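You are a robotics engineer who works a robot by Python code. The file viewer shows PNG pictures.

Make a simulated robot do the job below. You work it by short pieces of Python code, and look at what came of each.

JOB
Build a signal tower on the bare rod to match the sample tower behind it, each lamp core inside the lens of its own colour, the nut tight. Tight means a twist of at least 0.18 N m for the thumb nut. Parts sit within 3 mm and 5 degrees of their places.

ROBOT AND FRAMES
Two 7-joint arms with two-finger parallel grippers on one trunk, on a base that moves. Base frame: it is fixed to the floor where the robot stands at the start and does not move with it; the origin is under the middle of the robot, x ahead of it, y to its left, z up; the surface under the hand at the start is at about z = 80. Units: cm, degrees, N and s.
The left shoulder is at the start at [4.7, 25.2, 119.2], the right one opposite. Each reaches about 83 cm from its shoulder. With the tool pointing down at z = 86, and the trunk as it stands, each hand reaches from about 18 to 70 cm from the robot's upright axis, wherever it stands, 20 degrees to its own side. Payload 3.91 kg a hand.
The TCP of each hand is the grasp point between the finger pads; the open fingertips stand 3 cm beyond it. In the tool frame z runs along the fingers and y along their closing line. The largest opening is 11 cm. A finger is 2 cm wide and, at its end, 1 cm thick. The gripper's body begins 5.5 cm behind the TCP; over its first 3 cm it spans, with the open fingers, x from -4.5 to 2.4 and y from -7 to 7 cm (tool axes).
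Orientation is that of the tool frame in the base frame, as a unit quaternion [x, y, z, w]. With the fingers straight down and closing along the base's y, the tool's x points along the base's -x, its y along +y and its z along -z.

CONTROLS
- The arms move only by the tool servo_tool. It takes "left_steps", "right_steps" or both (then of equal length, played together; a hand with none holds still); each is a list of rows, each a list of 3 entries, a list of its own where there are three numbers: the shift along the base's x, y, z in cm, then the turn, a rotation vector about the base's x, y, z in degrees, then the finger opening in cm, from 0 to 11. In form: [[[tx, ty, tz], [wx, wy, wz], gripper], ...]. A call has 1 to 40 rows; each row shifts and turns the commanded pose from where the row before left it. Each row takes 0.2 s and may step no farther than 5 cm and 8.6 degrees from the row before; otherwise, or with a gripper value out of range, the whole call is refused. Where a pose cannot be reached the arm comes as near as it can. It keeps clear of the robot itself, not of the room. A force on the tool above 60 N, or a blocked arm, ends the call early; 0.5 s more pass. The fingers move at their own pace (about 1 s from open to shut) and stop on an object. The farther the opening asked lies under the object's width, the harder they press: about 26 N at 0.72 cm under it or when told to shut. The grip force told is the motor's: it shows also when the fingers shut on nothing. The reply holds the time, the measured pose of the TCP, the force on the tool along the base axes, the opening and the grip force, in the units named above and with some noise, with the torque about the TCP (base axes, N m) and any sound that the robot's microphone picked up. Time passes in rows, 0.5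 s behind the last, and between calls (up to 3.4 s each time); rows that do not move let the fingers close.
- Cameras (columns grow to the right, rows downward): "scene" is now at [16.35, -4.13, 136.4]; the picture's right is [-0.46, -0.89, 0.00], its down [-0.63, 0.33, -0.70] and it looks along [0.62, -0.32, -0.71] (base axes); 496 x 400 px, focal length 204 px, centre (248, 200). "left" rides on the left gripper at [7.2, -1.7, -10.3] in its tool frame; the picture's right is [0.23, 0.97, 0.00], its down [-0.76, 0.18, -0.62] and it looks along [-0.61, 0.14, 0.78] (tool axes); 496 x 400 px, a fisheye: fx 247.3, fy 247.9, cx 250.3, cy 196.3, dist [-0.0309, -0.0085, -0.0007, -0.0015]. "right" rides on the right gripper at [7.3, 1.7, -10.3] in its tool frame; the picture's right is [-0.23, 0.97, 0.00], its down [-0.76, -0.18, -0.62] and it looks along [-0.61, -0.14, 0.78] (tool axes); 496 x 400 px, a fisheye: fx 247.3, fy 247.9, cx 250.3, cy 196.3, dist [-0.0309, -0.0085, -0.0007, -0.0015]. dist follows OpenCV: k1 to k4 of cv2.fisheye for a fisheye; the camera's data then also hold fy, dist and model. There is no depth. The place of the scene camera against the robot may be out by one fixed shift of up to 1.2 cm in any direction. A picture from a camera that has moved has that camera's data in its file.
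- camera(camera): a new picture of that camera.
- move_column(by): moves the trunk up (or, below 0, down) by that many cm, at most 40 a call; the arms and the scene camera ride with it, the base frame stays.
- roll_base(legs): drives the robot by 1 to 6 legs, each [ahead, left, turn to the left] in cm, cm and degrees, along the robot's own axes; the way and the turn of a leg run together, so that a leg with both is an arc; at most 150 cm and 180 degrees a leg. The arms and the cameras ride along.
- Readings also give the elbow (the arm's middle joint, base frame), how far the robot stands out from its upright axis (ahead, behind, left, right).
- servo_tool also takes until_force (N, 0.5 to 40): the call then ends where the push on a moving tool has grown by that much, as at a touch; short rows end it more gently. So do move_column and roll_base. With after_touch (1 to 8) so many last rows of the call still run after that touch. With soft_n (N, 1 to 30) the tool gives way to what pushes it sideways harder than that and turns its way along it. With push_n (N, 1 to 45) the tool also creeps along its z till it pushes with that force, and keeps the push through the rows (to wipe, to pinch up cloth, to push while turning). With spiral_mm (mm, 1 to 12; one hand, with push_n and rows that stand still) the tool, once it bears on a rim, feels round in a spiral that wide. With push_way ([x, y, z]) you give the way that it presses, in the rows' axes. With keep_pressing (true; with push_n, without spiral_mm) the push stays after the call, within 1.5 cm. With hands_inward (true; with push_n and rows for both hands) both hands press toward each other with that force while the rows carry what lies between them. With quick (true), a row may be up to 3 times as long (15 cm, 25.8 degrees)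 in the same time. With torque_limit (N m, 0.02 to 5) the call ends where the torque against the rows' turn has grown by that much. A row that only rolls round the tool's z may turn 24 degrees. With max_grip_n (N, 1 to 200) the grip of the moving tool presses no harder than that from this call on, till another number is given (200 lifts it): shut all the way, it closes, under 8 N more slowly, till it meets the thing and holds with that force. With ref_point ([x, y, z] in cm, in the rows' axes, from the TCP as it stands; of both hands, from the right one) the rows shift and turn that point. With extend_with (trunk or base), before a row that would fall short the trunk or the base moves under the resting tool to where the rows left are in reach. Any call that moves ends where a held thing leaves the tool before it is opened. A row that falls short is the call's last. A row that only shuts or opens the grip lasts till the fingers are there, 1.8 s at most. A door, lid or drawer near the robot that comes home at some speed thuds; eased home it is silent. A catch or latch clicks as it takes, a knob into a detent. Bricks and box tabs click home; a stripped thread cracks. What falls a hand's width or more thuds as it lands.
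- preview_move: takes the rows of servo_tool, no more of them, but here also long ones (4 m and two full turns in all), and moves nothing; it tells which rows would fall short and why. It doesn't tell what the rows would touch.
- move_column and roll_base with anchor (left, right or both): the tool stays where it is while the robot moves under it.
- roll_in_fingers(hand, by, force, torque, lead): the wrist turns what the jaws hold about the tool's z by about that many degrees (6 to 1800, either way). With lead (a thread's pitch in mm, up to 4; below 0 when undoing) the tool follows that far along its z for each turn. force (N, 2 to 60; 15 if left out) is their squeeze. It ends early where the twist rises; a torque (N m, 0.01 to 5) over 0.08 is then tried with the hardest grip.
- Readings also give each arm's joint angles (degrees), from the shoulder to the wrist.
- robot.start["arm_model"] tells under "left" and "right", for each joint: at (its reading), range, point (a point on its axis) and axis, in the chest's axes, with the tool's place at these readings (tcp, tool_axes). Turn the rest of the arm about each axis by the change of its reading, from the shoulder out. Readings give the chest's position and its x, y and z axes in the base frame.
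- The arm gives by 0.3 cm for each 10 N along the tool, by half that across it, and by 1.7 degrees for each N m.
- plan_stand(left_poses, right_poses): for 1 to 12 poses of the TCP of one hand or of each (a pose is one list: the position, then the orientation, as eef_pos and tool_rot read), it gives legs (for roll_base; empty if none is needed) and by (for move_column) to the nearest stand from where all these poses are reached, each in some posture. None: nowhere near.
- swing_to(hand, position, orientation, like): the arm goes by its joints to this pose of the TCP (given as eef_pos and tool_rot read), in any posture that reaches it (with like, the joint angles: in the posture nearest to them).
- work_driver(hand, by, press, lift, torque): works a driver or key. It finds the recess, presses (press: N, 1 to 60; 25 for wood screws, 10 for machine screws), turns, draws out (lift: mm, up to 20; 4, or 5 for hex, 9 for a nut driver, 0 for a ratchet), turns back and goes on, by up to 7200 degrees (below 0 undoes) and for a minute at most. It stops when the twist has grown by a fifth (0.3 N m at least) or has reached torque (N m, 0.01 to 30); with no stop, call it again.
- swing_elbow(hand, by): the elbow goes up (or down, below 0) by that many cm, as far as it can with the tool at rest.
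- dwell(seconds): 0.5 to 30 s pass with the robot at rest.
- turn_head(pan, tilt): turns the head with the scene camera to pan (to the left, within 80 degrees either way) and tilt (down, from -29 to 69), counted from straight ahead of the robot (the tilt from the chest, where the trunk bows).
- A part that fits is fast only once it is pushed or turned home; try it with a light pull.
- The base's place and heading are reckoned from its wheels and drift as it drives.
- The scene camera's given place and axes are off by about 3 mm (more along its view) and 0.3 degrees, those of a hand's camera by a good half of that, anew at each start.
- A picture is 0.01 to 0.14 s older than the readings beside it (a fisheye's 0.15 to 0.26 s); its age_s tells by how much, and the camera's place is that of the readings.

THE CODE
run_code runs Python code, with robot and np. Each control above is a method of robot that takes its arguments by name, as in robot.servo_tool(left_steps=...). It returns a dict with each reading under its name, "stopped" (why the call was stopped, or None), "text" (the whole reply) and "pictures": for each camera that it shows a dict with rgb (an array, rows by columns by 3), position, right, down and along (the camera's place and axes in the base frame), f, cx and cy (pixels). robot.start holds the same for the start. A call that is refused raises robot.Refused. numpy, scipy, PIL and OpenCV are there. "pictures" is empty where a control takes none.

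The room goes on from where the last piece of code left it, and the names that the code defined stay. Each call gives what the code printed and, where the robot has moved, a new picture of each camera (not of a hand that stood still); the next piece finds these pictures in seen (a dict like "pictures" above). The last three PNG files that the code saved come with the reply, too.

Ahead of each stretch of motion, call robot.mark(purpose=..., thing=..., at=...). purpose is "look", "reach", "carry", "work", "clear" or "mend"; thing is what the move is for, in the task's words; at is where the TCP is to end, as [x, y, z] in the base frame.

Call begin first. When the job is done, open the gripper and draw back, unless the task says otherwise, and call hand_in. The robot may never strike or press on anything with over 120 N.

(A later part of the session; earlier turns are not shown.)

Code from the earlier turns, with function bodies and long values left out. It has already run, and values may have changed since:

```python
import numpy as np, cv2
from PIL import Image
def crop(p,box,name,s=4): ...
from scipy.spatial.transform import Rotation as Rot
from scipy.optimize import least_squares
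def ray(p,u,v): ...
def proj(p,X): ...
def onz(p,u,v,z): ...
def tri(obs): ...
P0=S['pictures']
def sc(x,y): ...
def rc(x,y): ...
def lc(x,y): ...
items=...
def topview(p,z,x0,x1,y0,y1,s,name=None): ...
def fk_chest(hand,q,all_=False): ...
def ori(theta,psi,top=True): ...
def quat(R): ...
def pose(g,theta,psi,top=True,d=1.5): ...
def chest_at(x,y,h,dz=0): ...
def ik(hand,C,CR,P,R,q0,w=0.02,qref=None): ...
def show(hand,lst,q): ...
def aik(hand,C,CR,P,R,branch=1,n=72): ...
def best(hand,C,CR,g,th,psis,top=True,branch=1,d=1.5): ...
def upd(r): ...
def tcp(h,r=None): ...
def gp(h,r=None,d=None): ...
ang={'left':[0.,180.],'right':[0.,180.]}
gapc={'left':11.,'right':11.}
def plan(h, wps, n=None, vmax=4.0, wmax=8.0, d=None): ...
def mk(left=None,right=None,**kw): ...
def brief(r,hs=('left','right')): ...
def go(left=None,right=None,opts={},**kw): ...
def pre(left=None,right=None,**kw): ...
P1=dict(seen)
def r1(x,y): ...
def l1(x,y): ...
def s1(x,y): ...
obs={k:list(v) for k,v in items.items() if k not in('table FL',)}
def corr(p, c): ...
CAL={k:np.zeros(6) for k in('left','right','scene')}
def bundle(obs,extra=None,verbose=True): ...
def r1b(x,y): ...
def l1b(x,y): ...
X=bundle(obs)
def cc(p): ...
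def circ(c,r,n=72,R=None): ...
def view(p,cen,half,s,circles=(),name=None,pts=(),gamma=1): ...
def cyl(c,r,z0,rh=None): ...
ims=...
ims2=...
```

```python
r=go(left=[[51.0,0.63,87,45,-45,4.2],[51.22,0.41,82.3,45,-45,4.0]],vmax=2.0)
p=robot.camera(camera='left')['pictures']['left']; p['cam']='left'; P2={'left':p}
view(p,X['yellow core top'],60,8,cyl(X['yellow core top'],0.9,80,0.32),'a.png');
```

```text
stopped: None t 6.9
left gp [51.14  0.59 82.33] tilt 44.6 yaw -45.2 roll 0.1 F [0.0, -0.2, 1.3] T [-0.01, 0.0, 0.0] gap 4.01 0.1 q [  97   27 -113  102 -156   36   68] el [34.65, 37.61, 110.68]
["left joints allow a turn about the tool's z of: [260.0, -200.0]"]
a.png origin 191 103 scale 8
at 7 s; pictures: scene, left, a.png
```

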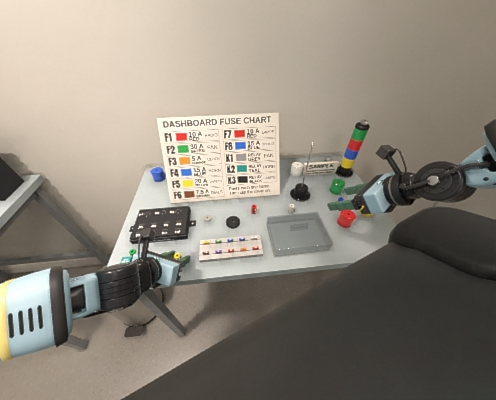

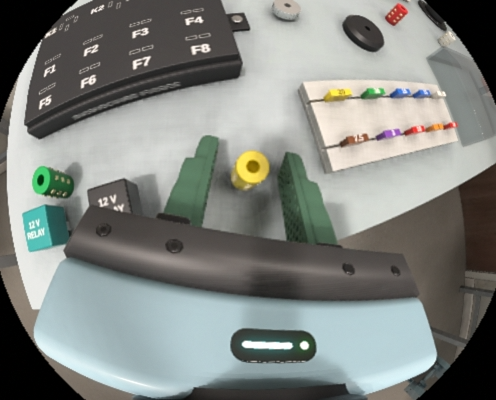

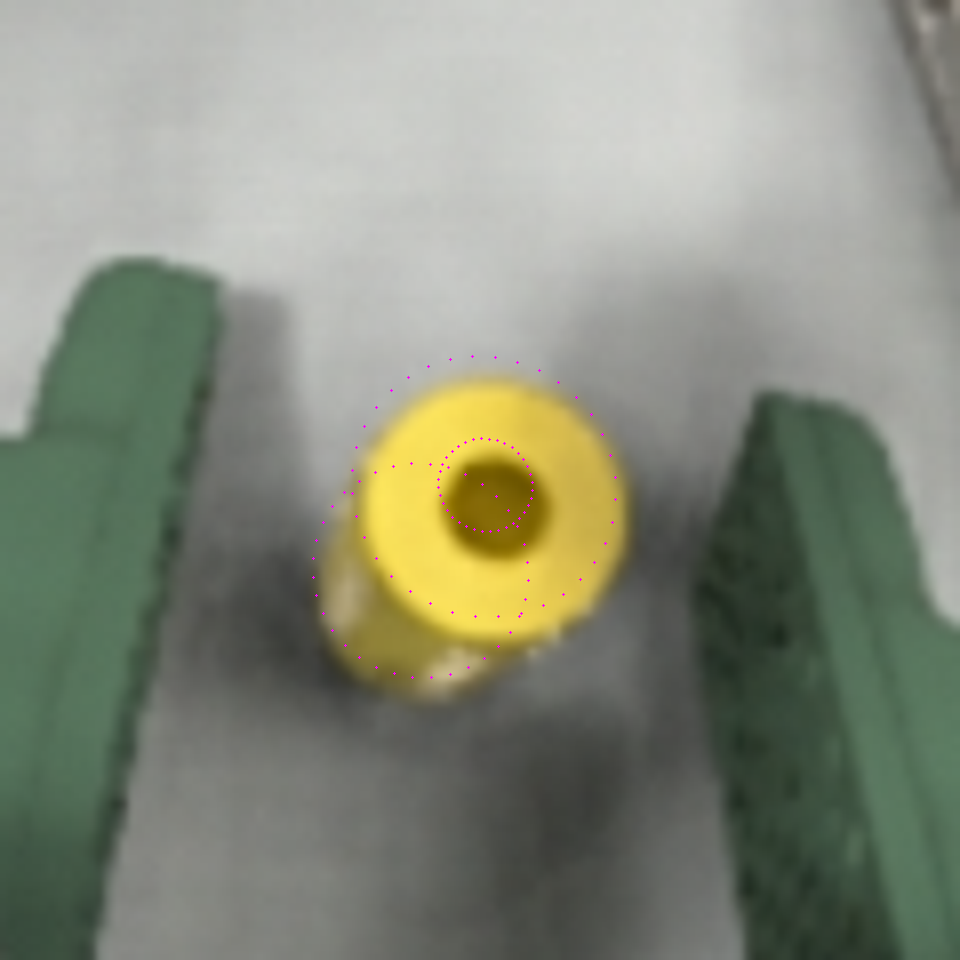

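```python
from scipy.ndimage import map_coordinates, gaussian_filter
from scipy.optimize import minimize
def sample(img,uv): return np.stack([map_coordinates(img[...,c],[uv[...,1]-0.5,uv[...,0]-0.5],order=1,mode='nearest') for c in range(3)],-1)
def fitcirc(p,c0,radii,search=0.4,R=None,fitr=True,dpx=0.8):
    # centre (in its own plane) and radii of concentric circles, by the colour step across them
    q=cc(p); img=gaussian_filter(p['rgb'].astype(float),(0.6,0.6,0)); c0=np.array(c0,float); R=np.eye(3) if R is None else R
    dr=dpx*np.linalg.norm(c0-q['position'])/q['f']
    def sc_(x,rs):
        c=c0+R@[x[0],x[1],0]; t=0
        for r in rs:
            a=sample(img,proj(q,circ(c,r+dr,72,R)))-sample(img,proj(q,circ(c,r-dr,72,R)))
            t+=np.mean(np.sqrt(np.linalg.norm(a,axis=1)+1))
        return -t
    g=np.arange(-search,search+1e-6,0.05); b=min(((sc_([i,j],radii),i,j) for i in g for j in g))
    x0=np.r_[b[1:],radii] if fitr else np.array(b[1:])
    s=minimize(lambda x:sc_(x[:2],x[2:] if fitr else radii),x0,method='Nelder-Mead',options=dict(initial_simplex=np.vstack([x0,x0+0.03*np.eye(len(x0))]),xatol=1e-3,fatol=1e-4))
    return c0+R@[s.x[0],s.x[1],0],(s.x[2:] if fitr else np.array(radii))
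def snap(cam):
    r=robot.camera(camera=cam); p=r['pictures'][cam]; p['cam']=cam; return p
def tool_of(p):
    # tool pose that belongs to a hand picture (from the camera's given place)
    Rc,tc=MOUNT[p['cam']]; M=np.stack([p['right'],p['down'],p['along']],1); R=Rot.from_matrix(M@Rc.T).as_matrix()
    return p['position']-R@tc,R
print(robot.camera(camera='left')['text'])
MOUNT={}
for h in ('left','right'):
    Rs=[];ts=[]
    for i in range(6):
        rr=robot.camera(camera=h); p=rr['pictures'][h]; P,R=tcp(h,rr if h+'_eef_pos' in rr else None)
        Rs.append(R.T@np.stack([p['right'],p['down'],p['along']],1)); ts.append(R.T@(p['position']-P)); print(p['position'],P,ts[-1])
    MOUNT[h]=(Rot.from_matrix(Rs).mean().as_matrix(),np.mean(ts,0)); print(MOUNT[h])
c,rs=fitcirc(P2['left'],X['yellow core top'],[0.9,0.35]); P,R=tcp('left'); print(c,rs,R.T@(c-P))
obs['yellow core top'].append((P2['left'],*proj(cc(P2['left']),c)))
robot.mark(purpose='reach',thing='yellow lamp core',at=[float(a) for a in P])
r=upd(robot.servo_tool(left_steps=[[[0,0,0],[0,0,0],0.0]],max_grip_n=25)); gapc['left']=0; brief(r,['left'])
p=snap('left'); c,rs=fitcirc(p,c,[0.9,0.35]); P,R=tool_of(p); print(c,rs,R.T@(c-P)); P2['lgrip']=p
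view(p,c,60,8,cyl(c,rs[0],80,rs[1]),'a.png');
```

```text
taken
[50.08  4.05 95.77] [50.4   1.34 83.4 ] [  7.16  -1.65 -10.32]
[50.08  4.05 95.77] [50.4   1.34 83.4 ] [  7.16  -1.65 -10.32]
[50.08  4.05 95.77] [50.4   1.34 83.4 ] [  7.16  -1.65 -10.32]
[50.08  4.05 95.77] [50.4   1.34 83.4 ] [  7.16  -1.65 -10.32]
[50.08  4.05 95.77] [50.4   1.34 83.4 ] [  7.16  -1.65 -10.32]
[50.08  4.05 95.77] [50.4   1.34 83.4 ] [  7.16  -1.65 -10.32]
(array([[ 0.23, -0.76, -0.61],
       [ 0.97,  0.18,  0.14],
       [ 0.  , -0.62,  0.78]]), array([  7.16,  -1.65, -10.32]))
[ 35.42 -46.45 111.39] [ 37.1  -44.08  99.  ] [  7.16   1.93 -10.34]
[ 35.42 -46.45 111.39] [ 37.1  -44.08  99.  ] [  7.16   1.93 -10.34]
[ 35.42 -46.45 111.39] [ 37.1  -44.08  99.  ] [  7.16   1.93 -10.34]
[ 35.42 -46.45 111.39] [ 37.1  -44.08  99.  ] [  7.16   1.93 -10.34]
[ 35.42 -46.45 111.39] [ 37.1  -44.08  99.  ] [  7.16   1.93 -10.34]
[ 35.42 -46.45 111.39] [ 37.1  -44.08  99.  ] [  7.16   1.93 -10.34]
(array([[-0.23, -0.76, -0.61],
       [ 0.97, -0.18, -0.14],
       [ 0.  , -0.62,  0.78]]), array([  7.16,   1.93, -10.34]))
[51.05  0.44 83.17] [0.88 0.35] [0.61 0.17 0.93]
stopped: None t 7.4
left gp [51.17  0.49 82.32] tilt 44.6 yaw -45.2 roll 0.1 F [-0.2, 0.0, 0.0] T [0.01, -0.03, 0.02] gap 1.7 25.8 q [  97   27 -113  102 -156   36   68] el [34.4, 37.69, 110.79]
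["left joints allow a turn about the tool's z of: [260.0, -200.0]"]
[51.19  0.33 83.17] [0.91 0.37] [0.64 0.19 1.1 ]
a.png origin 193 104 scale 8
at 7 s; pictures: scene, left, a.png
```

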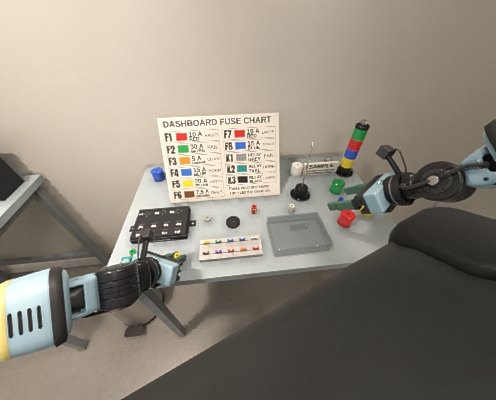

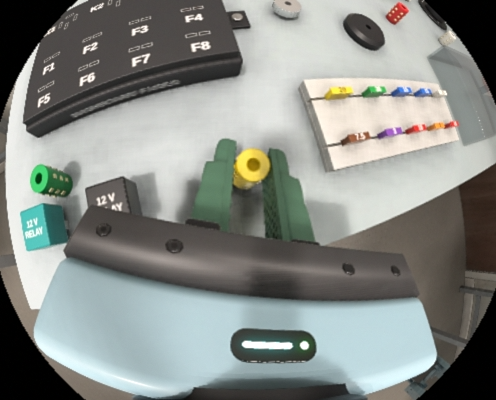

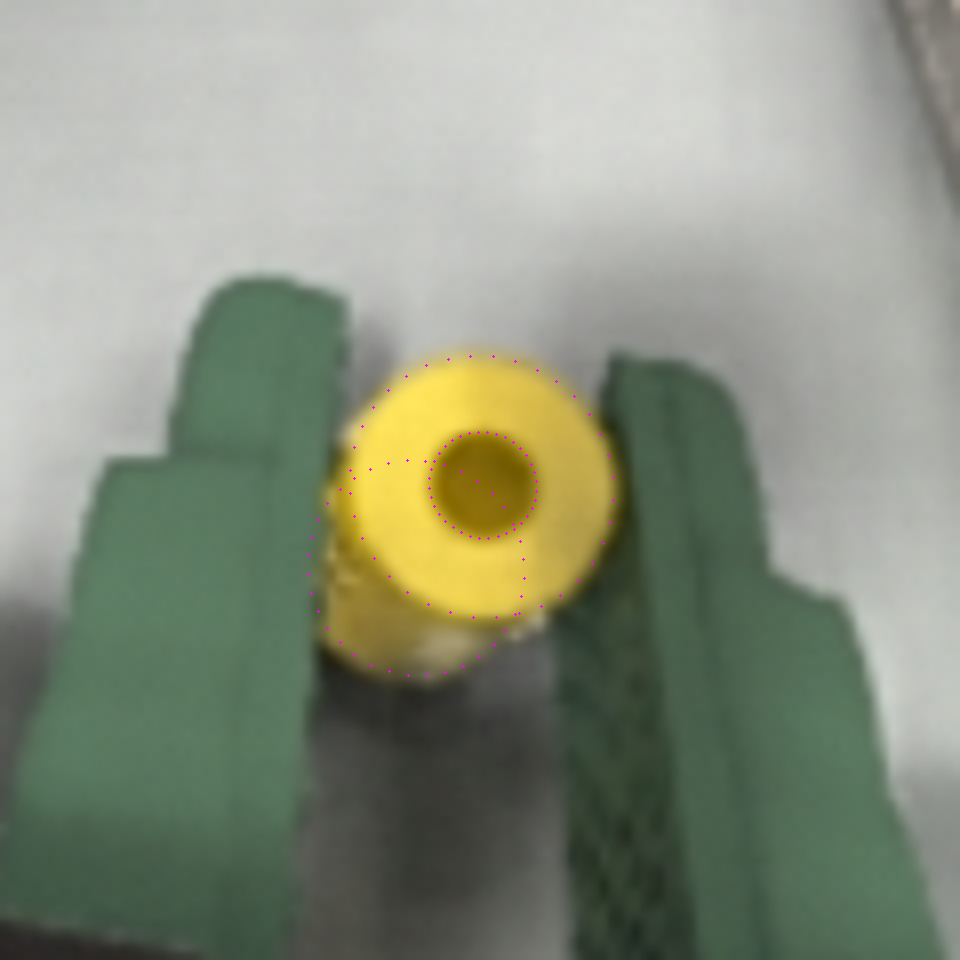

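```python
MOUNT['left']=(MOUNT['left'][0],np.array([7.24,-1.68,-10.3]))
Rm=np.array([[-0.2273,-0.7618,-0.6066],[0.9738,-0.1775,-0.142],[0,-0.623,0.7822]]); Rm=Rot.from_matrix(Rm).as_matrix()
MOUNT['right']=(Rm,np.array([7.24,1.68,-10.3]))
Ml=np.diag([1,-1,1])@Rm@np.diag([-1,1,1]); print(Ml,MOUNT['left'][0]); MOUNT['left']=(Ml,MOUNT['left'][1])
def seenp(cam):
    p=seen[cam]; p['cam']=cam; return p
pg=seenp('left'); c,rs=fitcirc(pg,[51.19,0.33,83.2],[0.9,0.36]); P,R=tool_of(pg); print(c,rs,R.T@(c-P),P,tcp('left')[0])
held={'left':dict(top=R.T@(c-P),R=R.T.copy(),h=3.2,pic=pg)}
robot.mark(purpose='carry',thing='yellow lamp core',at=[57.8,-48.2,107.5])
r=go(left=[[51.17,0.4,89,45,-45,0],[50.5,-11,107,45,-48,0]])
if not r['stopped']:
    r=upd(robot.roll_base(legs=[[15.4,-9.6,-20]])); brief(r); print(r['text'])
    ang['left'][1]-=20; ang['right'][1]-=20
```

```text
[[ 0.23 -0.76 -0.61]
 [ 0.97  0.18  0.14]
 [-0.   -0.62  0.78]] [[ 0.23 -0.76 -0.61]
 [ 0.97  0.18  0.14]
 [ 0.   -0.62  0.78]]
[51.18  0.33 83.2 ] [0.91 0.37] [0.73 0.17 1.08] [50.41  1.36 83.45] [50.43  1.24 83.39]
stopped: None t 9.7
left gp [ 50.63 -10.91 106.9 ] tilt 45.3 yaw -47.9 roll -0.2 F [0.6, -0.1, -0.6] T [-0.04, 0.01, 0.01] gap 1.7 25.9 q [ 128   13 -104  104 -115   46   60] el [36.91, 29.82, 127.51]
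["left joints allow a turn about the tool's z of: [310.0, -170.0]"]
stopped: None t 11.8
left gp [ 57.25 -39.47 107.08] tilt 45.2 yaw -68.0 roll -0.1 F [0.3, -0.5, -1.0] T [0.0, 0.0, -0.02] gap 1.7 26.4 q [ 128   13 -104  104 -115   47   60] el [58.0, 3.21, 127.8]
right gp [ 34.3  -66.2   97.96] tilt 45.0 yaw -4.9 roll 0.2 F [0.8, 0.6, -0.1] T [-0.01, 0.02, -0.02] gap 7.6 0.1 q [ 21 128 -44 135 -45 -13 -32] el [1.96, -63.81, 137.41]
t: 11.8
left_eef_pos: [56.85, -38.48, 108.14]
left_tool_rot: [0.765, -0.517, 0.319, 0.214]
left_contact_force: [0.3, -0.5, -1.0]
left_torque: [0.0, 0.0, -0.02]
left_finger_gap: 1.7
left_grasp_force: 26.4
left_joint angles: [127.8, 12.9, -103.6, 104.4, -115.3, 46.6, 59.7]
left_elbow: [58.0, 3.21, 127.8]
right_eef_pos: [33.24, -66.11, 99.02]
right_tool_rot: [0.923, -0.039, 0.382, 0.018]
right_contact_force: [0.8, 0.6, -0.1]
right_torque: [-0.01, 0.02, -0.02]
right_finger_gap: 7.6
right_grasp_force: 0.1
right_joint angles: [21.1, 127.8, -44.4, 134.8, -45.2, -12.8, -31.5]
right_elbow: [1.96, -63.81, 137.41]
trunk travel left (down, up): [-44.7, 6.7]
robot x, y, heading: [13.41, -11.97, -20.1]
stands out: [53.0, 28.0, 35.7, 60.0]
chest position: [16.26, -12.86, 119.52]
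chest axes: [[0.8767, -0.3196, -0.3595], [0.3423, 0.9396, -0.0004], [0.3379, -0.1228, 0.9331]]
head pan, tilt: [-27.5, 45.3]
at 12 s; pictures: scene, right, left
```

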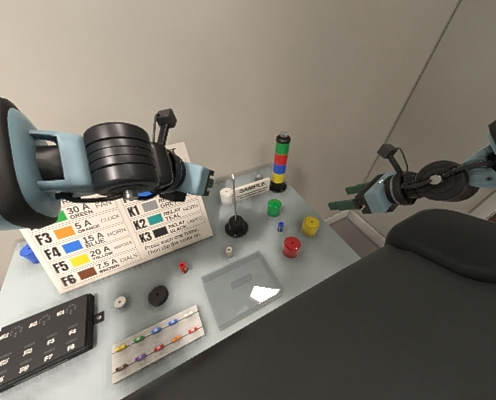

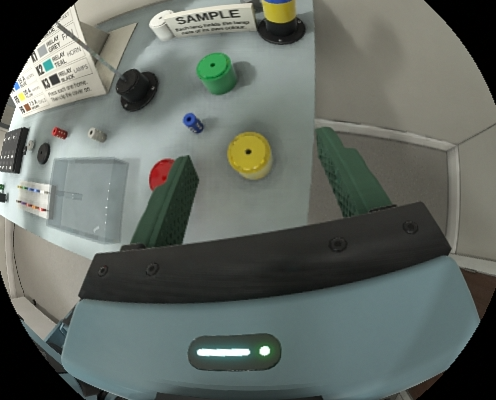

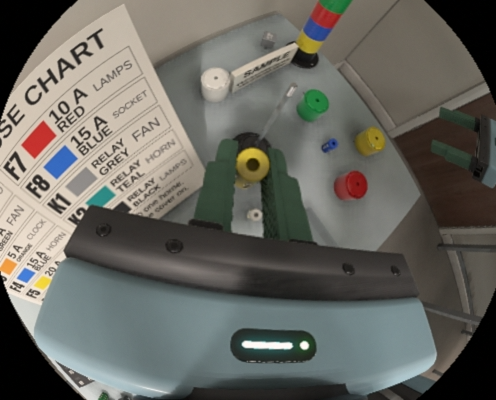

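```python
P3={k:seenp(k) for k in seen}
def sheet(p,names,half=16,s=10,name='a.png',cols=4,XX=None):
    XX=XX or X; ims=[]
    for k in names:
        im=view(p,XX[k],half,s,pts=[XX[k]],gamma=0.7 if 'rod' in k or 'cap' in k else 1); u,v=proj(cc(p),XX[k])
        cv2.putText(im,'%s %d,%d'%(k,int(u-half),int(v-half)),(2,14),0,0.5,(255,255,255),1); ims.append(im)
    while len(ims)%cols: ims.append(np.zeros_like(ims[0]))
    Image.fromarray(np.vstack([np.hstack(ims[i:i+cols]) for i in range(0,len(ims),cols)])).save(name)
sheet(P3['left'],['rod top','white lens top','green lens top','yellow lens top','red lens top','blue core top','white core top','chart BR'],name='a.png')
sheet(P3['right'],['rod foot','rod top','green lens top','yellow lens top','white lens top','blue core top','white core top','red core top'],name='b.png')
sheet(P3['scene'],['rod top','green lens top','yellow lens top','red lens top','blue core top','white core top','red core top','cap','nut','chart BR','rod foot','chart BL'],name='c.png')
```

```text
at 12 s; pictures: a.png, b.png, c.png
```

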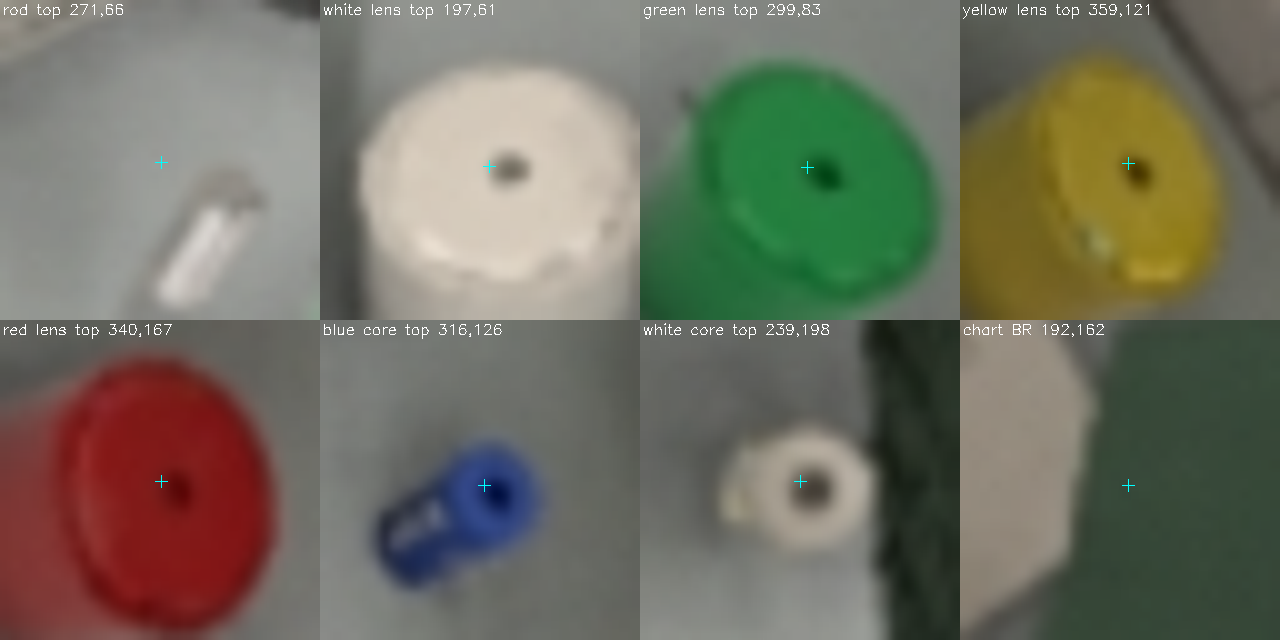

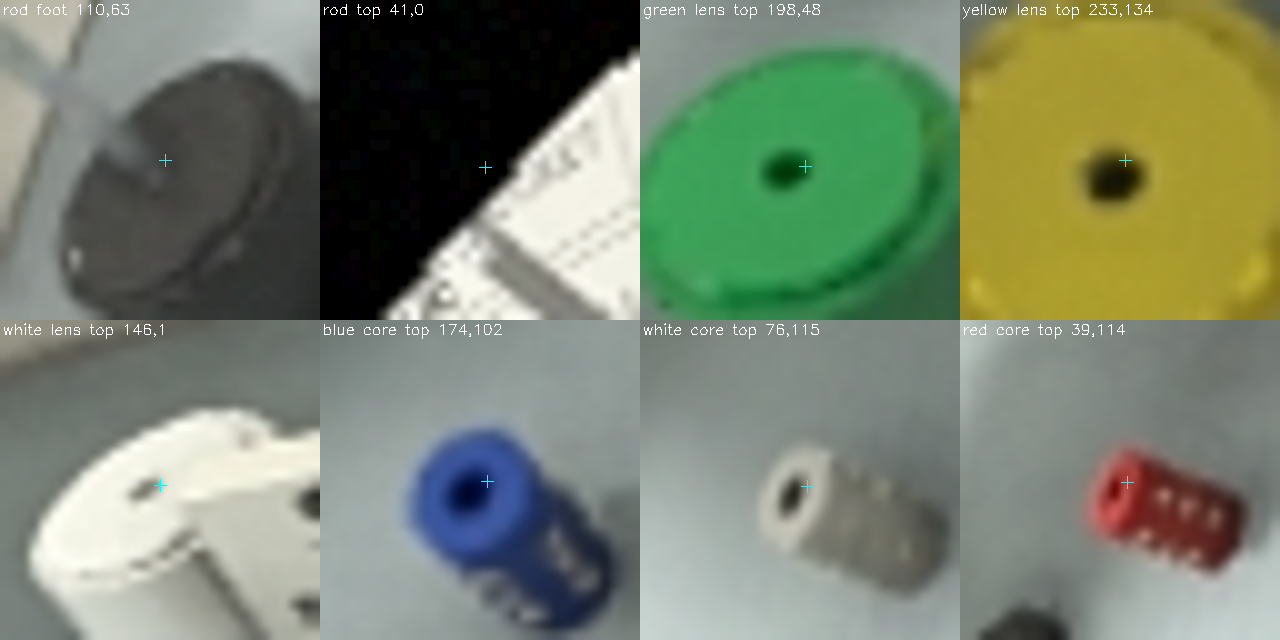

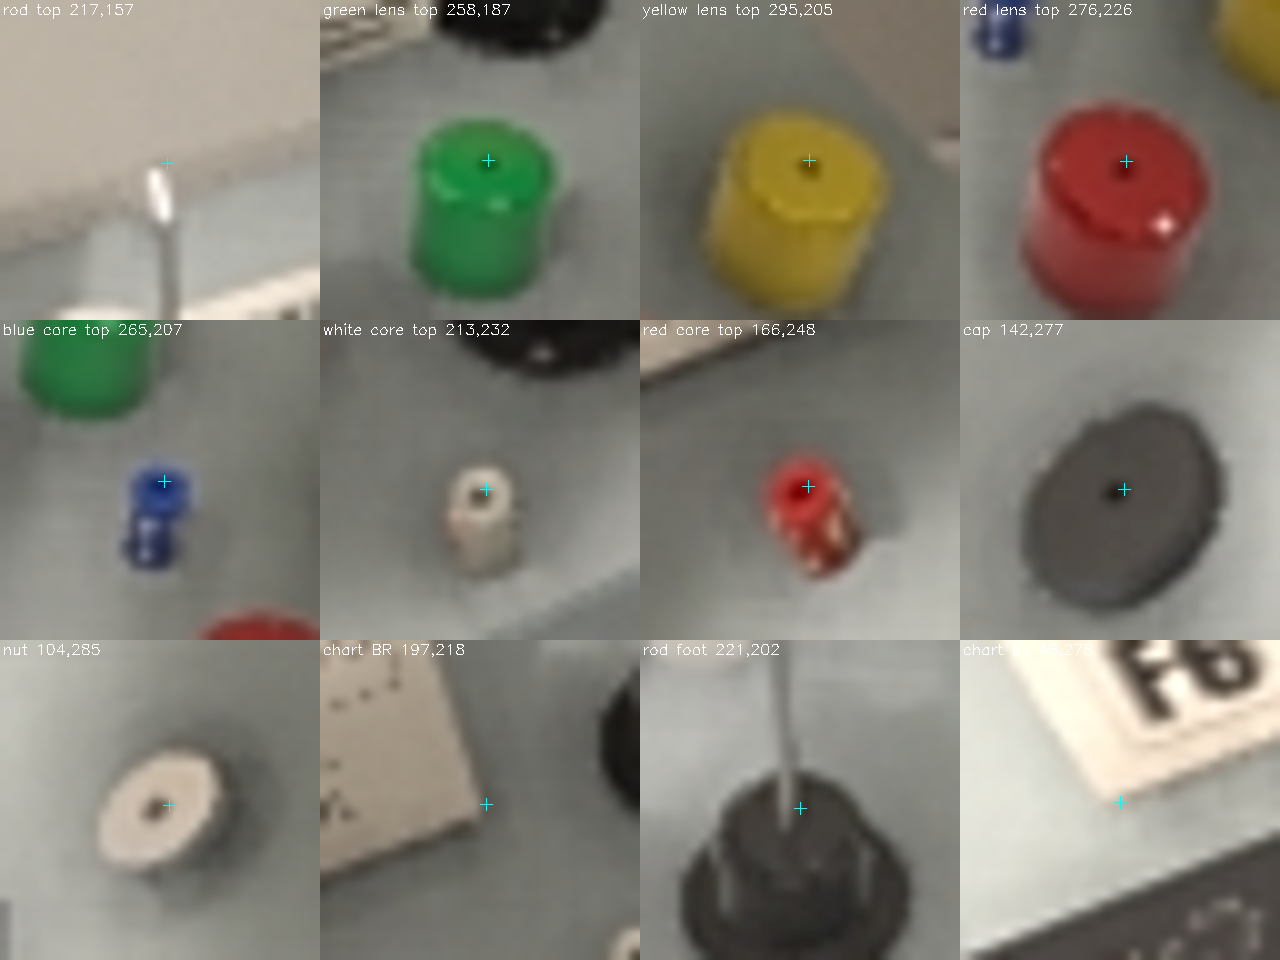

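```python
def add(p,lst,s=10,cell=320):
    for k,(u0,v0,x,y) in lst.items(): obs.setdefault(k,[]).append((p,u0+(x%cell)/s,v0+(y%cell)/s))
obs['yellow core top']=obs['yellow core top'][:5]
obs['rod foot']=[o for o in obs['rod foot'] if o[0] is P1['right']]
add(P3['left'],{'rod top':(271,66,233,190),'white lens top':(197,61,508,169),'green lens top':(299,83,824,174),'yellow lens top':(359,121,1139,172),'red lens top':(340,167,178,490),'blue core top':(316,126,495,491),'white core top':(239,198,812,489)})
add(P3['right'],{'rod foot':(110,63,152,172),'green lens top':(198,48,785,171),'yellow lens top':(233,134,1113,176),'white lens top':(146,1,144,489),'blue core top':(174,102,468,491),'white core top':(76,115,793,494),'red core top':(39,114,1114,492)})
add(P3['scene'],{'rod top':(217,157,154,169),'green lens top':(258,187,487,164),'yellow lens top':(295,205,809,166),'red lens top':(276,226,1123,168),'blue core top':(265,207,160,488),'white core top':(213,232,481,495),'red core top':(166,248,799,492),'cap':(142,277,1114,494),'nut':(104,285,154,810),'chart BR':(197,218,479,819),'rod foot':(221,202,787,824)})
obs['held ycore']=[(pg,*proj(cc(pg),c))]
OLD={id(p) for PP in (P0,P1,P2) for p in PP.values()}|{id(pg)}
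DR=np.zeros(3)
def drift(p,dr):
    Rz=Rot.from_euler('z',dr[2],degrees=True).as_matrix(); q=dict(p); o=np.array([55,-45,0])
    q['position']=o+Rz@(p['position']-o)+[dr[0],dr[1],0]
    for k in('right','down','along'): q[k]=Rz@p[k]
    return q
GRIP={'held ycore':pg}
def bundle(obs,verbose=True):
    global DR
    names=list(obs); X0=np.array([X[k] if k in X else (tri(obs[k])[0] if len(obs[k])>1 else INIT[k]) for k in names]); cams=['left','right','scene']
    pics={id(o[0]):o[0] for k in names for o in obs[k]}; ids=list(pics)
    sig={'left':[.17]*3+[.18]*3,'right':[.17]*3+[.18]*3,'scene':[.7]*3+[.3]*3}
    def f(x):
        c={k:x[6*i:6*i+6] for i,k in enumerate(cams)}; dr=x[18:21]; n=21
        pp={}; e=[c[k]/sig[k] for k in cams]+[dr/[1,1,1]]
        for i in ids:
            dn=x[n:n+6]; n+=6; q=corr(pics[i],c[pics[i]['cam']]+dn); pp[i]=drift(q,dr) if i in OLD else q; e.append(dn/np.array([.05]*3+[.08]*3))
        Y=dict(zip(names,x[n:].reshape(-1,3)))
        for k in names:
            for p,u,v in obs[k]: e.append((proj(pp[id(p)],Y[k])-[u,v])/(0.6 if p['cam']=='scene' or 'rod' in k or 'chart' in k else 0.3))
        for grp in ('core','lens'):
            z=np.array([Y[k][2] for k in names if grp in k and 'rod' not in k and 'on' not in k.split()]); e.append((z-z.mean())/0.03)
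        e.append((Y['rod top']-Y['rod foot'])[:2]/0.05)
        for k,p in GRIP.items():
            P,R=tool_of(drift(p,dr) if id(p) in OLD else p); e.append([(R.T@(Y[k]-P))[1]/0.05])
        return np.concatenate(e)
    s=least_squares(f,np.r_[np.concatenate([CAL[k] for k in cams]),DR,np.zeros(6*len(ids)),X0.ravel()],loss='soft_l1',f_scale=2,max_nfev=15)
    for i,k in enumerate(cams): CAL[k]=s.x[6*i:6*i+6]
    DR=s.x[18:21]; Y=dict(zip(names,s.x[21+6*len(ids):].reshape(-1,3)))
    if verbose:
        print(CAL,DR,'rms',np.sqrt(np.mean(s.fun**2)))
        print(s.x[21:21+6*len(ids)].reshape(-1,6))
        for k in names: print(f'{k:16s}',Y[k],len(obs[k]))
    return Y
INIT={'held ycore':c}
X=bundle(obs)
```

```text
{'left': array([ 0.09, -0.1 , -0.16,  0.01, -0.  , -0.1 ]), 'right': array([-0.09, -0.01,  0.28, -0.16, -0.22, -0.02]), 'scene': array([ 0.34,  0.92, -0.48,  0.06, -0.2 , -0.23])} [-0.11  0.09 -0.09] rms 0.5535712236939935
[[-0.01 -0.   -0.01  0.01 -0.04 -0.01]
 [-0.01 -0.01 -0.    0.02 -0.02  0.02]
 [ 0.03  0.03 -0.02 -0.04  0.02 -0.13]
 [ 0.06 -0.06 -0.01  0.07  0.04  0.12]
 [-0.04  0.02  0.02 -0.03 -0.04 -0.01]
 [ 0.02  0.    0.01 -0.    0.04 -0.01]
 [-0.03  0.   -0.01 -0.02 -0.1  -0.06]
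 [ 0.03  0.    0.04 -0.03  0.07  0.03]
 [-0.    0.    0.   -0.01 -0.02 -0.  ]
 [-0.04 -0.01 -0.    0.   -0.02 -0.  ]]
red lens top     [ 39.68 -54.09  84.38] 6
yellow lens top  [ 39.57 -64.94  84.38] 7
green lens top   [ 53.3  -63.3   84.38] 7
white lens top   [ 70.1  -56.04  84.38] 5
white core top   [ 52.2  -40.32  83.28] 8
red core top     [ 58.13 -28.18  83.27] 7
yellow core top  [51.23  0.48 83.26] 5
green core top   [58.38 11.84 83.27] 4
blue core top    [ 46.77 -58.37  83.27] 6
cap              [ 57.18 -19.49  81.18] 6
nut              [ 62.4  -12.13  81.26] 6
rod foot         [ 57.91 -48.99  84.44] 3
rod top          [ 57.91 -48.99 103.17] 5
chart BR         [ 61.36 -41.58  80.34] 6
chart BL         [76.16 -2.34 80.28] 3
held ycore       [51.23  0.54 83.27] 1
at 12 s; pictures: none, as the robot has not moved
```

```python
def hd(psi): return np.array([np.cos(np.radians(psi)),np.sin(np.radians(psi)),0])
rod=X['rod top'].copy()
g=rod-3*hd(-68); g[2]=106.4
pre(left=[[*g,45,-68,0],[rod[0],rod[1],106,45,-68,0],[rod[0],rod[1],86.7,45,-68,0]])
r=go(left=[[*g,45,-68,0]],vmax=2.5)
```

```text
12 rows
every row is in reach
stopped: None t 13.0
left gp [ 56.86 -46.33 106.46] tilt 45.2 yaw -67.9 roll -0.1 F [-0.5, 0.2, -0.5] T [-0.01, 0.0, 0.01] gap 1.7 25.7 q [ 126    2 -103   90 -112   46   56] el [56.88, -2.82, 126.44]
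["left joints allow a turn about the tool's z of: [190.0, -160.0]"]
at 13 s; pictures: scene, left
```

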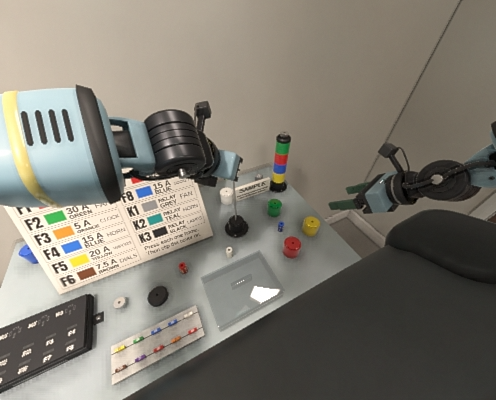

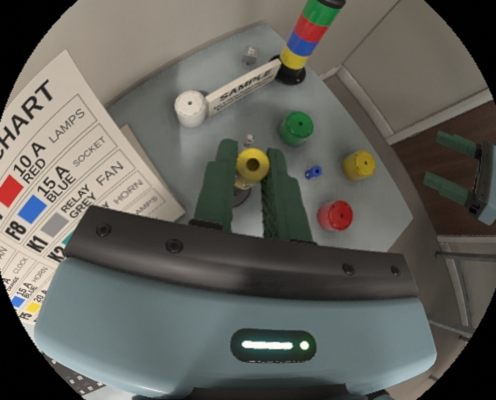

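```python
P4={k:seenp(k) for k in ('left','scene')}
p=P4['left']
P,R=tool_of(pg); c,rs=fitcirc(pg,[51.19,0.33,83.27],[0.9,0.36]); held['left']['top']=R.T@(c-P); held['left']['R']=R.T.copy(); print(held['left']['top'],rs)
def part(h,p):
    P,R=tool_of(p); H=held[h]; top=P+R@H['top']; Rp=R@H['R']; return top,top-H['h']*Rp[:,2],Rp
top,bot,Rp=part('left',p); c2,rs=fitcirc(p,top,[0.9,0.36],0.15); print(top,bot,c2,rs)
view(p,(top+rod)/2,40,14,[(top,0.9),(top,0.36),(bot,0.9),(rod,0.25),(rod-[0,0,2],0.25),(X['rod foot'],2.1)],'a.png',gamma=0.8);
view(P3['left'],rod-[0,0,3],50,10,[(rod,0.25),(rod-[0,0,2],0.25),(rod-[0,0,6],0.25),(rod-[0,0,12],0.25),(X['rod foot'],2.1)],'b.png',gamma=0.8);
sheet(p,['white lens top','green lens top','yellow lens top','red lens top','blue core top','chart BR'],name='c.png',cols=3)
```

```text
[0.76 0.09 1.01] [0.9  0.36]
[ 56.72 -46.28 107.17] [ 56.74 -46.31 103.97] [ 56.74 -46.28 107.17] [0.89 0.36]
a.png origin 211 109 scale 14
b.png origin 233 50 scale 10
at 13 s; pictures: a.png, b.png, c.png
```

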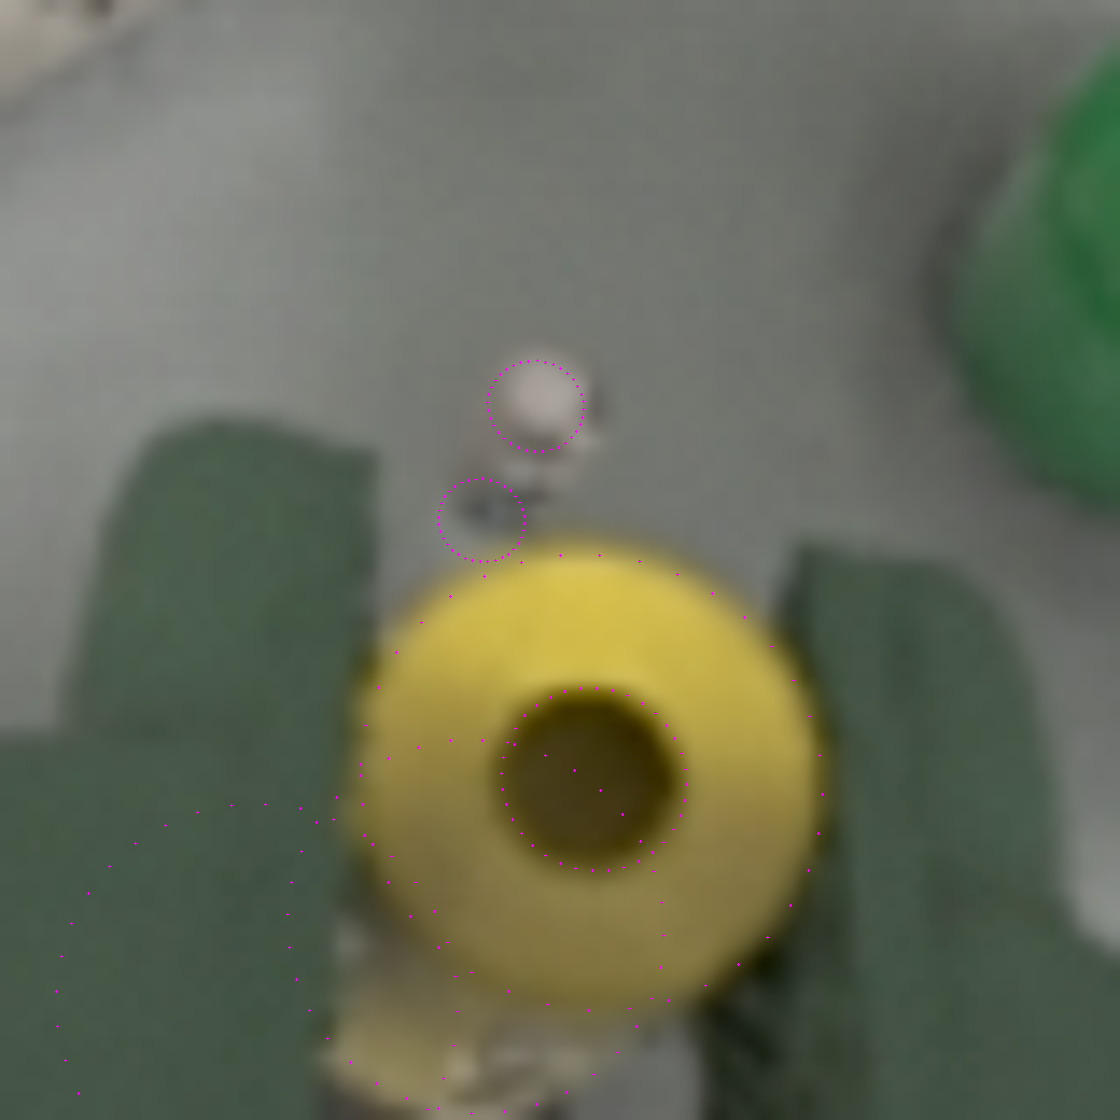

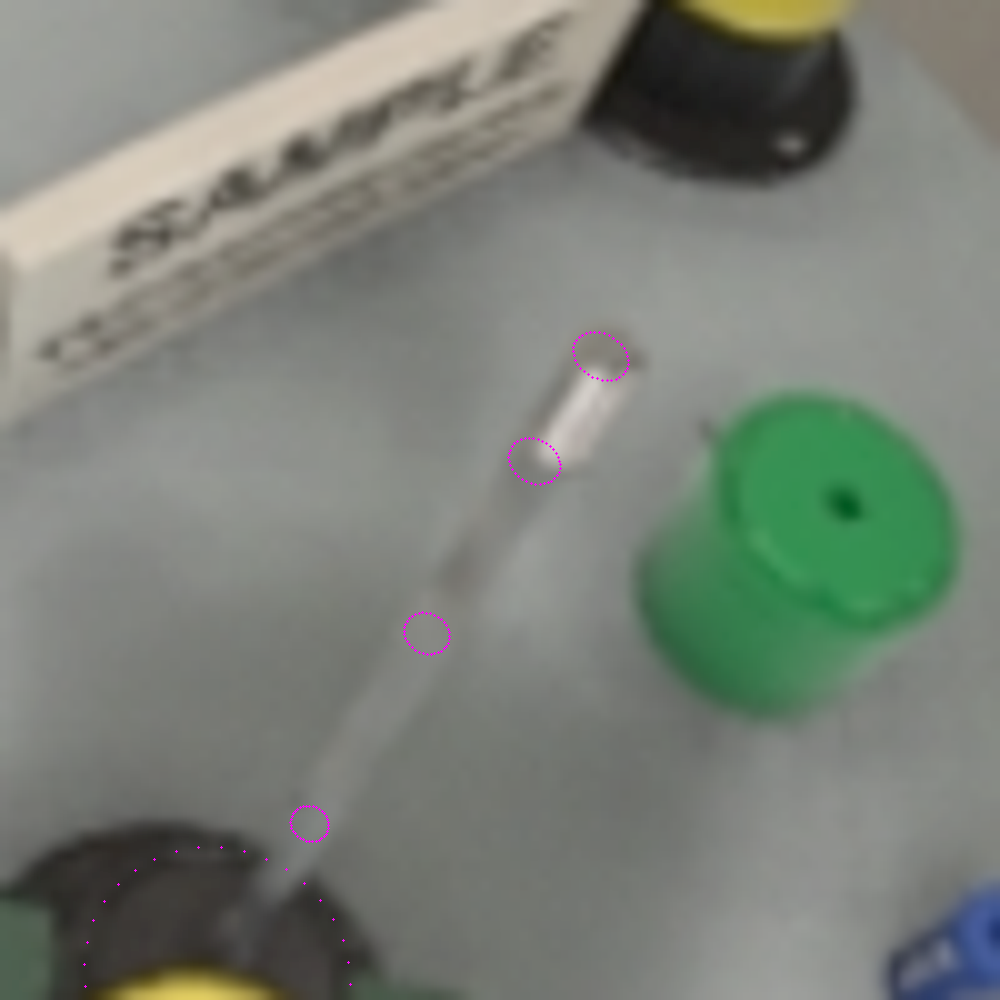

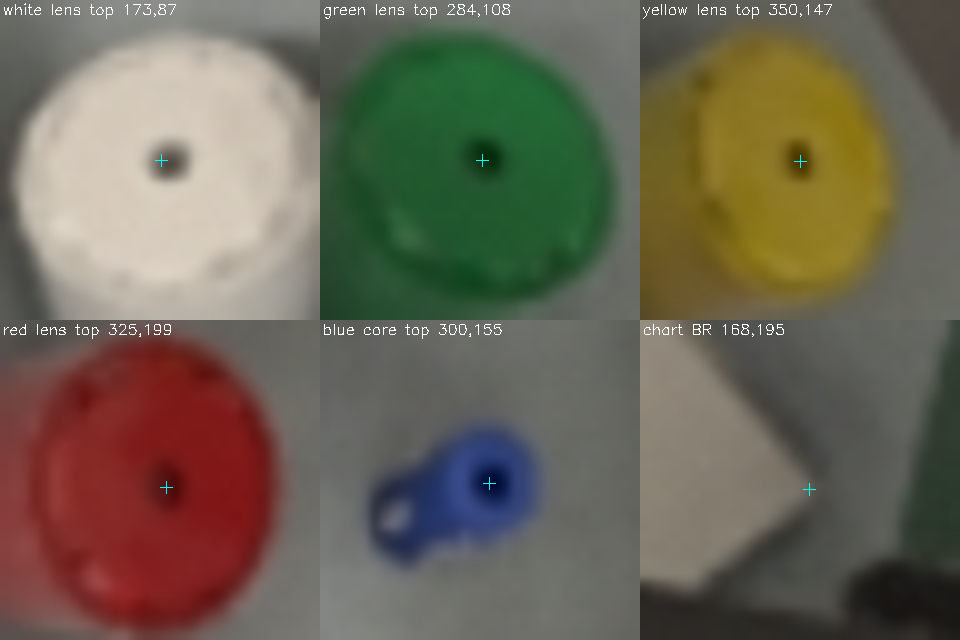

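```python
add(p,{'white lens top':(173,87,169,162),'green lens top':(284,108,486,159),'yellow lens top':(350,147,798,161),'red lens top':(325,199,168,485),'blue core top':(300,155,492,485),'chart BR':(168,195,815,489)})
obs['rod top'].append((p,211+545/14,109+397/14))
tipL=onz(cc(p),211+545/14,109+397/14,103.15); print('tip',tipL)
def shift(h,d,n=None,gap=None,rot=(0,0,0),hold=0,**opts):
    d=np.array(d,float); n=n or max(2,int(np.ceil(np.linalg.norm(d)/1.5))+1)
    w=np.ones(n)
    if n>2: w[0]=w[-1]=0.5
    w/=w.sum(); g=gapc[h] if gap is None else gap
    rows=[[[float(a) for a in d*k],[float(a*k) for a in rot],float(g)] for k in w]+[[[0,0,0],[0,0,0],float(g)]]*hold
    r=upd(robot.servo_tool(**{h+'_steps':rows},**opts)); gapc[h]=g; brief(r,[h]); return r
r=shift('left',tipL+[0,0,0.55]-bot,4,hold=1)
p5=snap('left'); top,bot,Rp=part('left',p5); print('bottom - tip',bot-tipL,'axis',Rp[:,2],tool_of(p5)[0],tcp('left')[0])
```

```text
tip [ 57.9  -49.07 103.15]
stopped: None t 14.1
left gp [ 58.07 -48.98 106.15] tilt 45.2 yaw -67.9 roll -0.1 F [0.6, 0.5, -0.5] T [-0.01, 0.0, 0.03] gap 1.7 26.4 q [ 124   -3 -102   82 -109   45   51] el [55.46, -5.4, 125.59]
["left joints allow a turn about the tool's z of: [230.0, -160.0]"]
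bottom - tip [ 0.07 -0.06  0.7 ] axis [-0.01  0.01  1.  ] [ 57.56 -47.91 107.23] [ 57.67 -47.99 107.21]
at 14 s; pictures: scene, left
```

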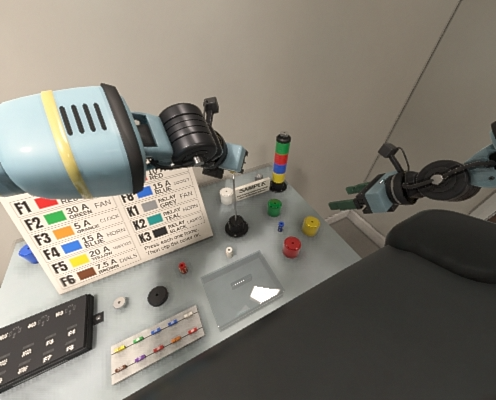

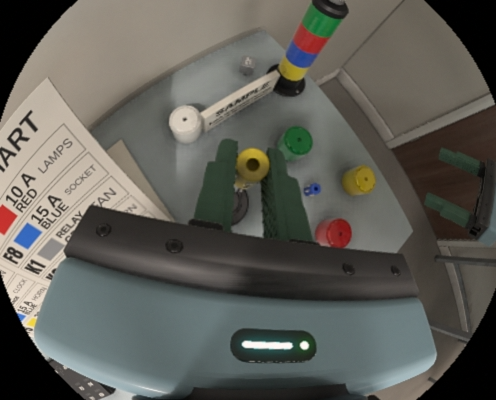

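```python
p5=seenp('left'); top,bot,Rp=part('left',p5); e=bot-tipL; print(e)
def rows_(lst,g): return [[[float(a) for a in d],[0,0,0],float(g)] for d in lst]
r=upd(robot.servo_tool(left_steps=rows_([[-e[0],-e[1],-0.15],[0,0,-0.15]]+[[0,0,-0.2]]*6+[[0,0,-0.4]]*8,0),until_force=4)); brief(r,['left'])
p6=snap('left'); top,bot,Rp=part('left',p6); print('bottom - tip',bot-tipL)
view(p6,top,40,12,[(top,0.9),(top,0.36),(tipL,0.25)],'a.png',gamma=0.8);
```

```text
[ 0.07 -0.06  0.7 ]
stopped: None t 17.7
left gp [ 58.   -48.93 101.42] tilt 45.2 yaw -67.9 roll -0.1 F [0.9, 0.7, 0.9] T [0.03, -0.03, 0.0] gap 1.7 25.8 q [ 120   -3 -106   82 -116   42   55] el [55.92, -5.75, 122.91]
["left joints allow a turn about the tool's z of: [110.0, -160.0]"]
bottom - tip [ 0.04 -0.03 -4.12]
a.png origin 213 124 scale 12
at 18 s; pictures: scene, left, a.png
```

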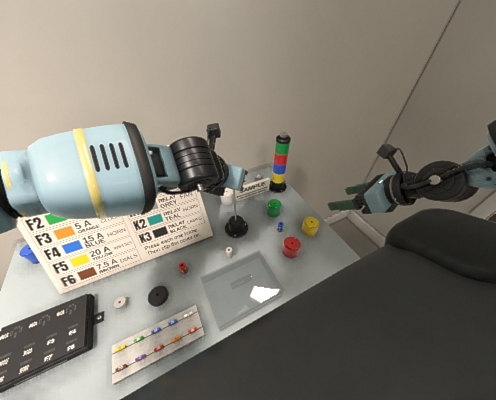

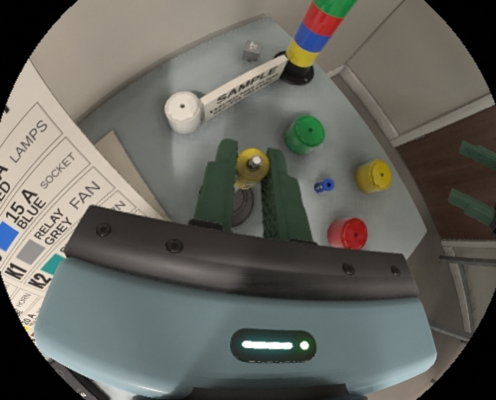

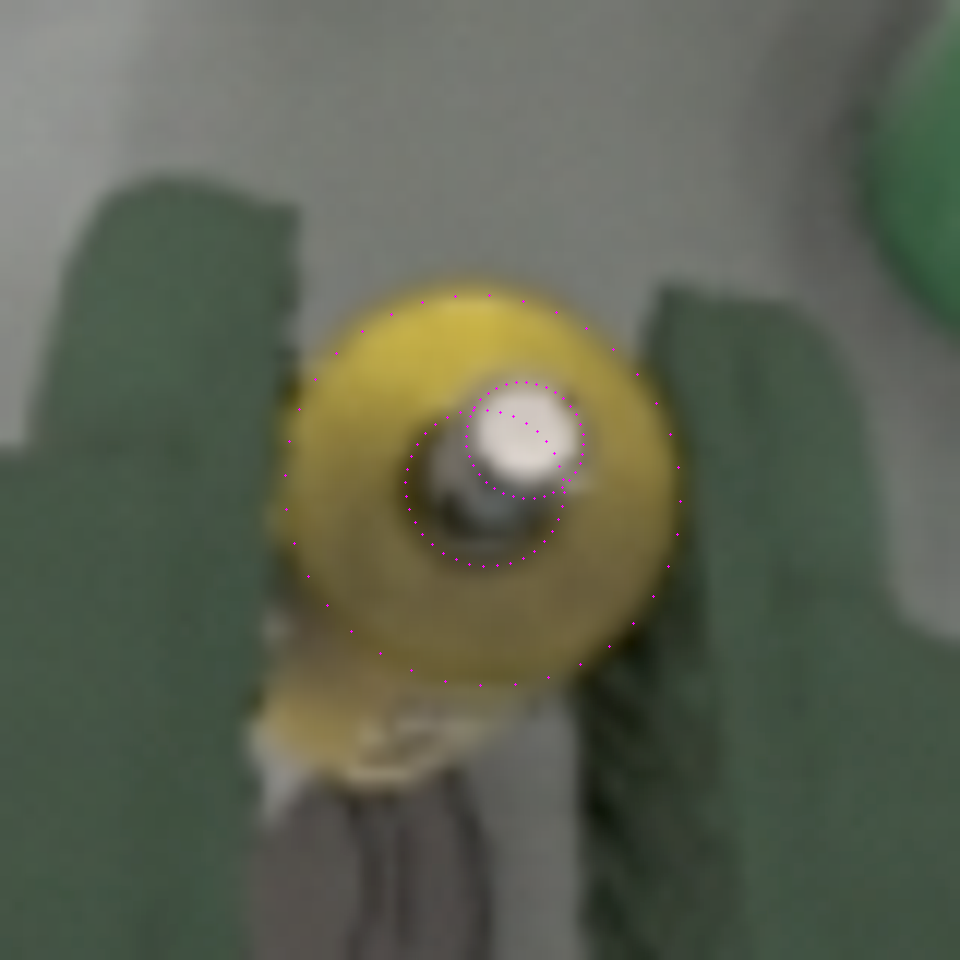

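```python
robot.mark(purpose='carry',thing='yellow lamp core',at=[57.6,-47.9,87.7])
print(robot.preview_move(left_steps=[[[0,0,-15],[0,0,0],0]])['text'])
r=upd(robot.servo_tool(left_steps=rows_([[-0.03,0.02,-0.5]]+[[0,0,-1.0]]*13+[[0,0,-0.4]]+[[0,0,-0.15]]*9,0),until_force=5)); brief(r,['left'])
p7=snap('left'); top,bot,Rp=part('left',p7); print('bottom',bot,fitcirc(p7,top,[0.9],0.15),top)
```

```text
every row is in reach
stopped: stopped in row 24 (left hand): the force on the tool changed by as much as was asked; the commanded pose now lies on the row's line, as far along as the tool got t 25.6
left gp [ 57.94 -48.89  86.62] tilt 45.2 yaw -68.0 roll -0.1 F [0.6, -0.4, -0.2] T [-0.03, -0.02, 0.0] gap 1.7 25.9 q [ 103   -7 -113   72 -134   35   62] el [54.58, -7.3, 112.93]
["left joints allow a turn about the tool's z of: [60.0, -160.0]", "stopped in row 24 (left hand): the force on the tool changed by as much as was asked; the commanded pose now lies on the row's line, as far along as the tool got"]
bottom [ 57.86 -49.06  84.35] (array([ 57.86, -49.02,  87.55]), array([0.91])) [ 57.83 -49.04  87.55]
at 26 s; pictures: scene, left
```

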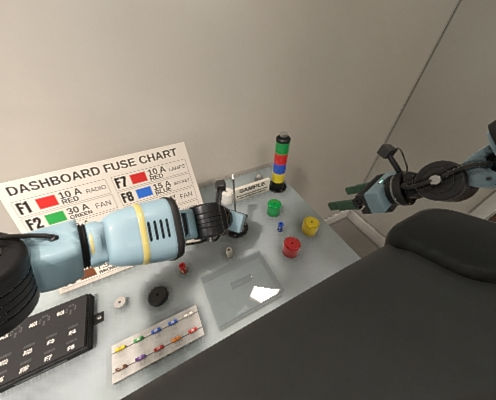

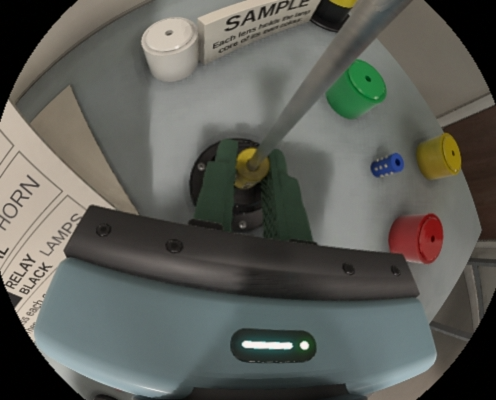

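```python
a_=np.radians(-20.6); U=np.array([np.cos(a_),np.sin(a_),0]); V=np.array([-np.sin(a_),np.cos(a_),0])
def uv(u,v,z): return list(u*U+v*V+[0,0,z])
def touv(P): return np.array([P@U,P@V,P[2]])
crop(P1['scene'],(135,100,195,215),'a.png',9)
crop(P3['scene'],(0,180,90,310),'b.png',8)
crop(P3['right'],(10,0,150,130),'c.png',7)
for k in X: print(k,touv(X[k]))
print(touv(onz(cc(P0['scene']),157.7,170.2,84.38)))
```

```text
red lens top [ 56.17 -36.67  84.38]
yellow lens top [ 59.89 -46.87  84.38]
green lens top [ 72.17 -40.5   84.38]
white lens top [ 85.34 -27.79  84.38]
white core top [ 63.05 -19.38  83.28]
red core top [64.33 -5.92 83.27]
yellow core top [47.78 18.47 83.26]
green core top [50.48 31.63 83.27]
blue core top [ 64.31 -38.18  83.27]
cap [60.38  1.88 81.18]
nut [62.67 10.6  81.26]
rod foot [ 71.44 -25.48  84.44]
rod top [ 71.45 -25.48 103.17]
chart BR [ 72.07 -17.34  80.34]
chart BL [72.11 24.61 80.28]
held ycore [47.76 18.53 83.27]
[88.38 31.27 84.38]
at 26 s; pictures: a.png, b.png, c.png
```

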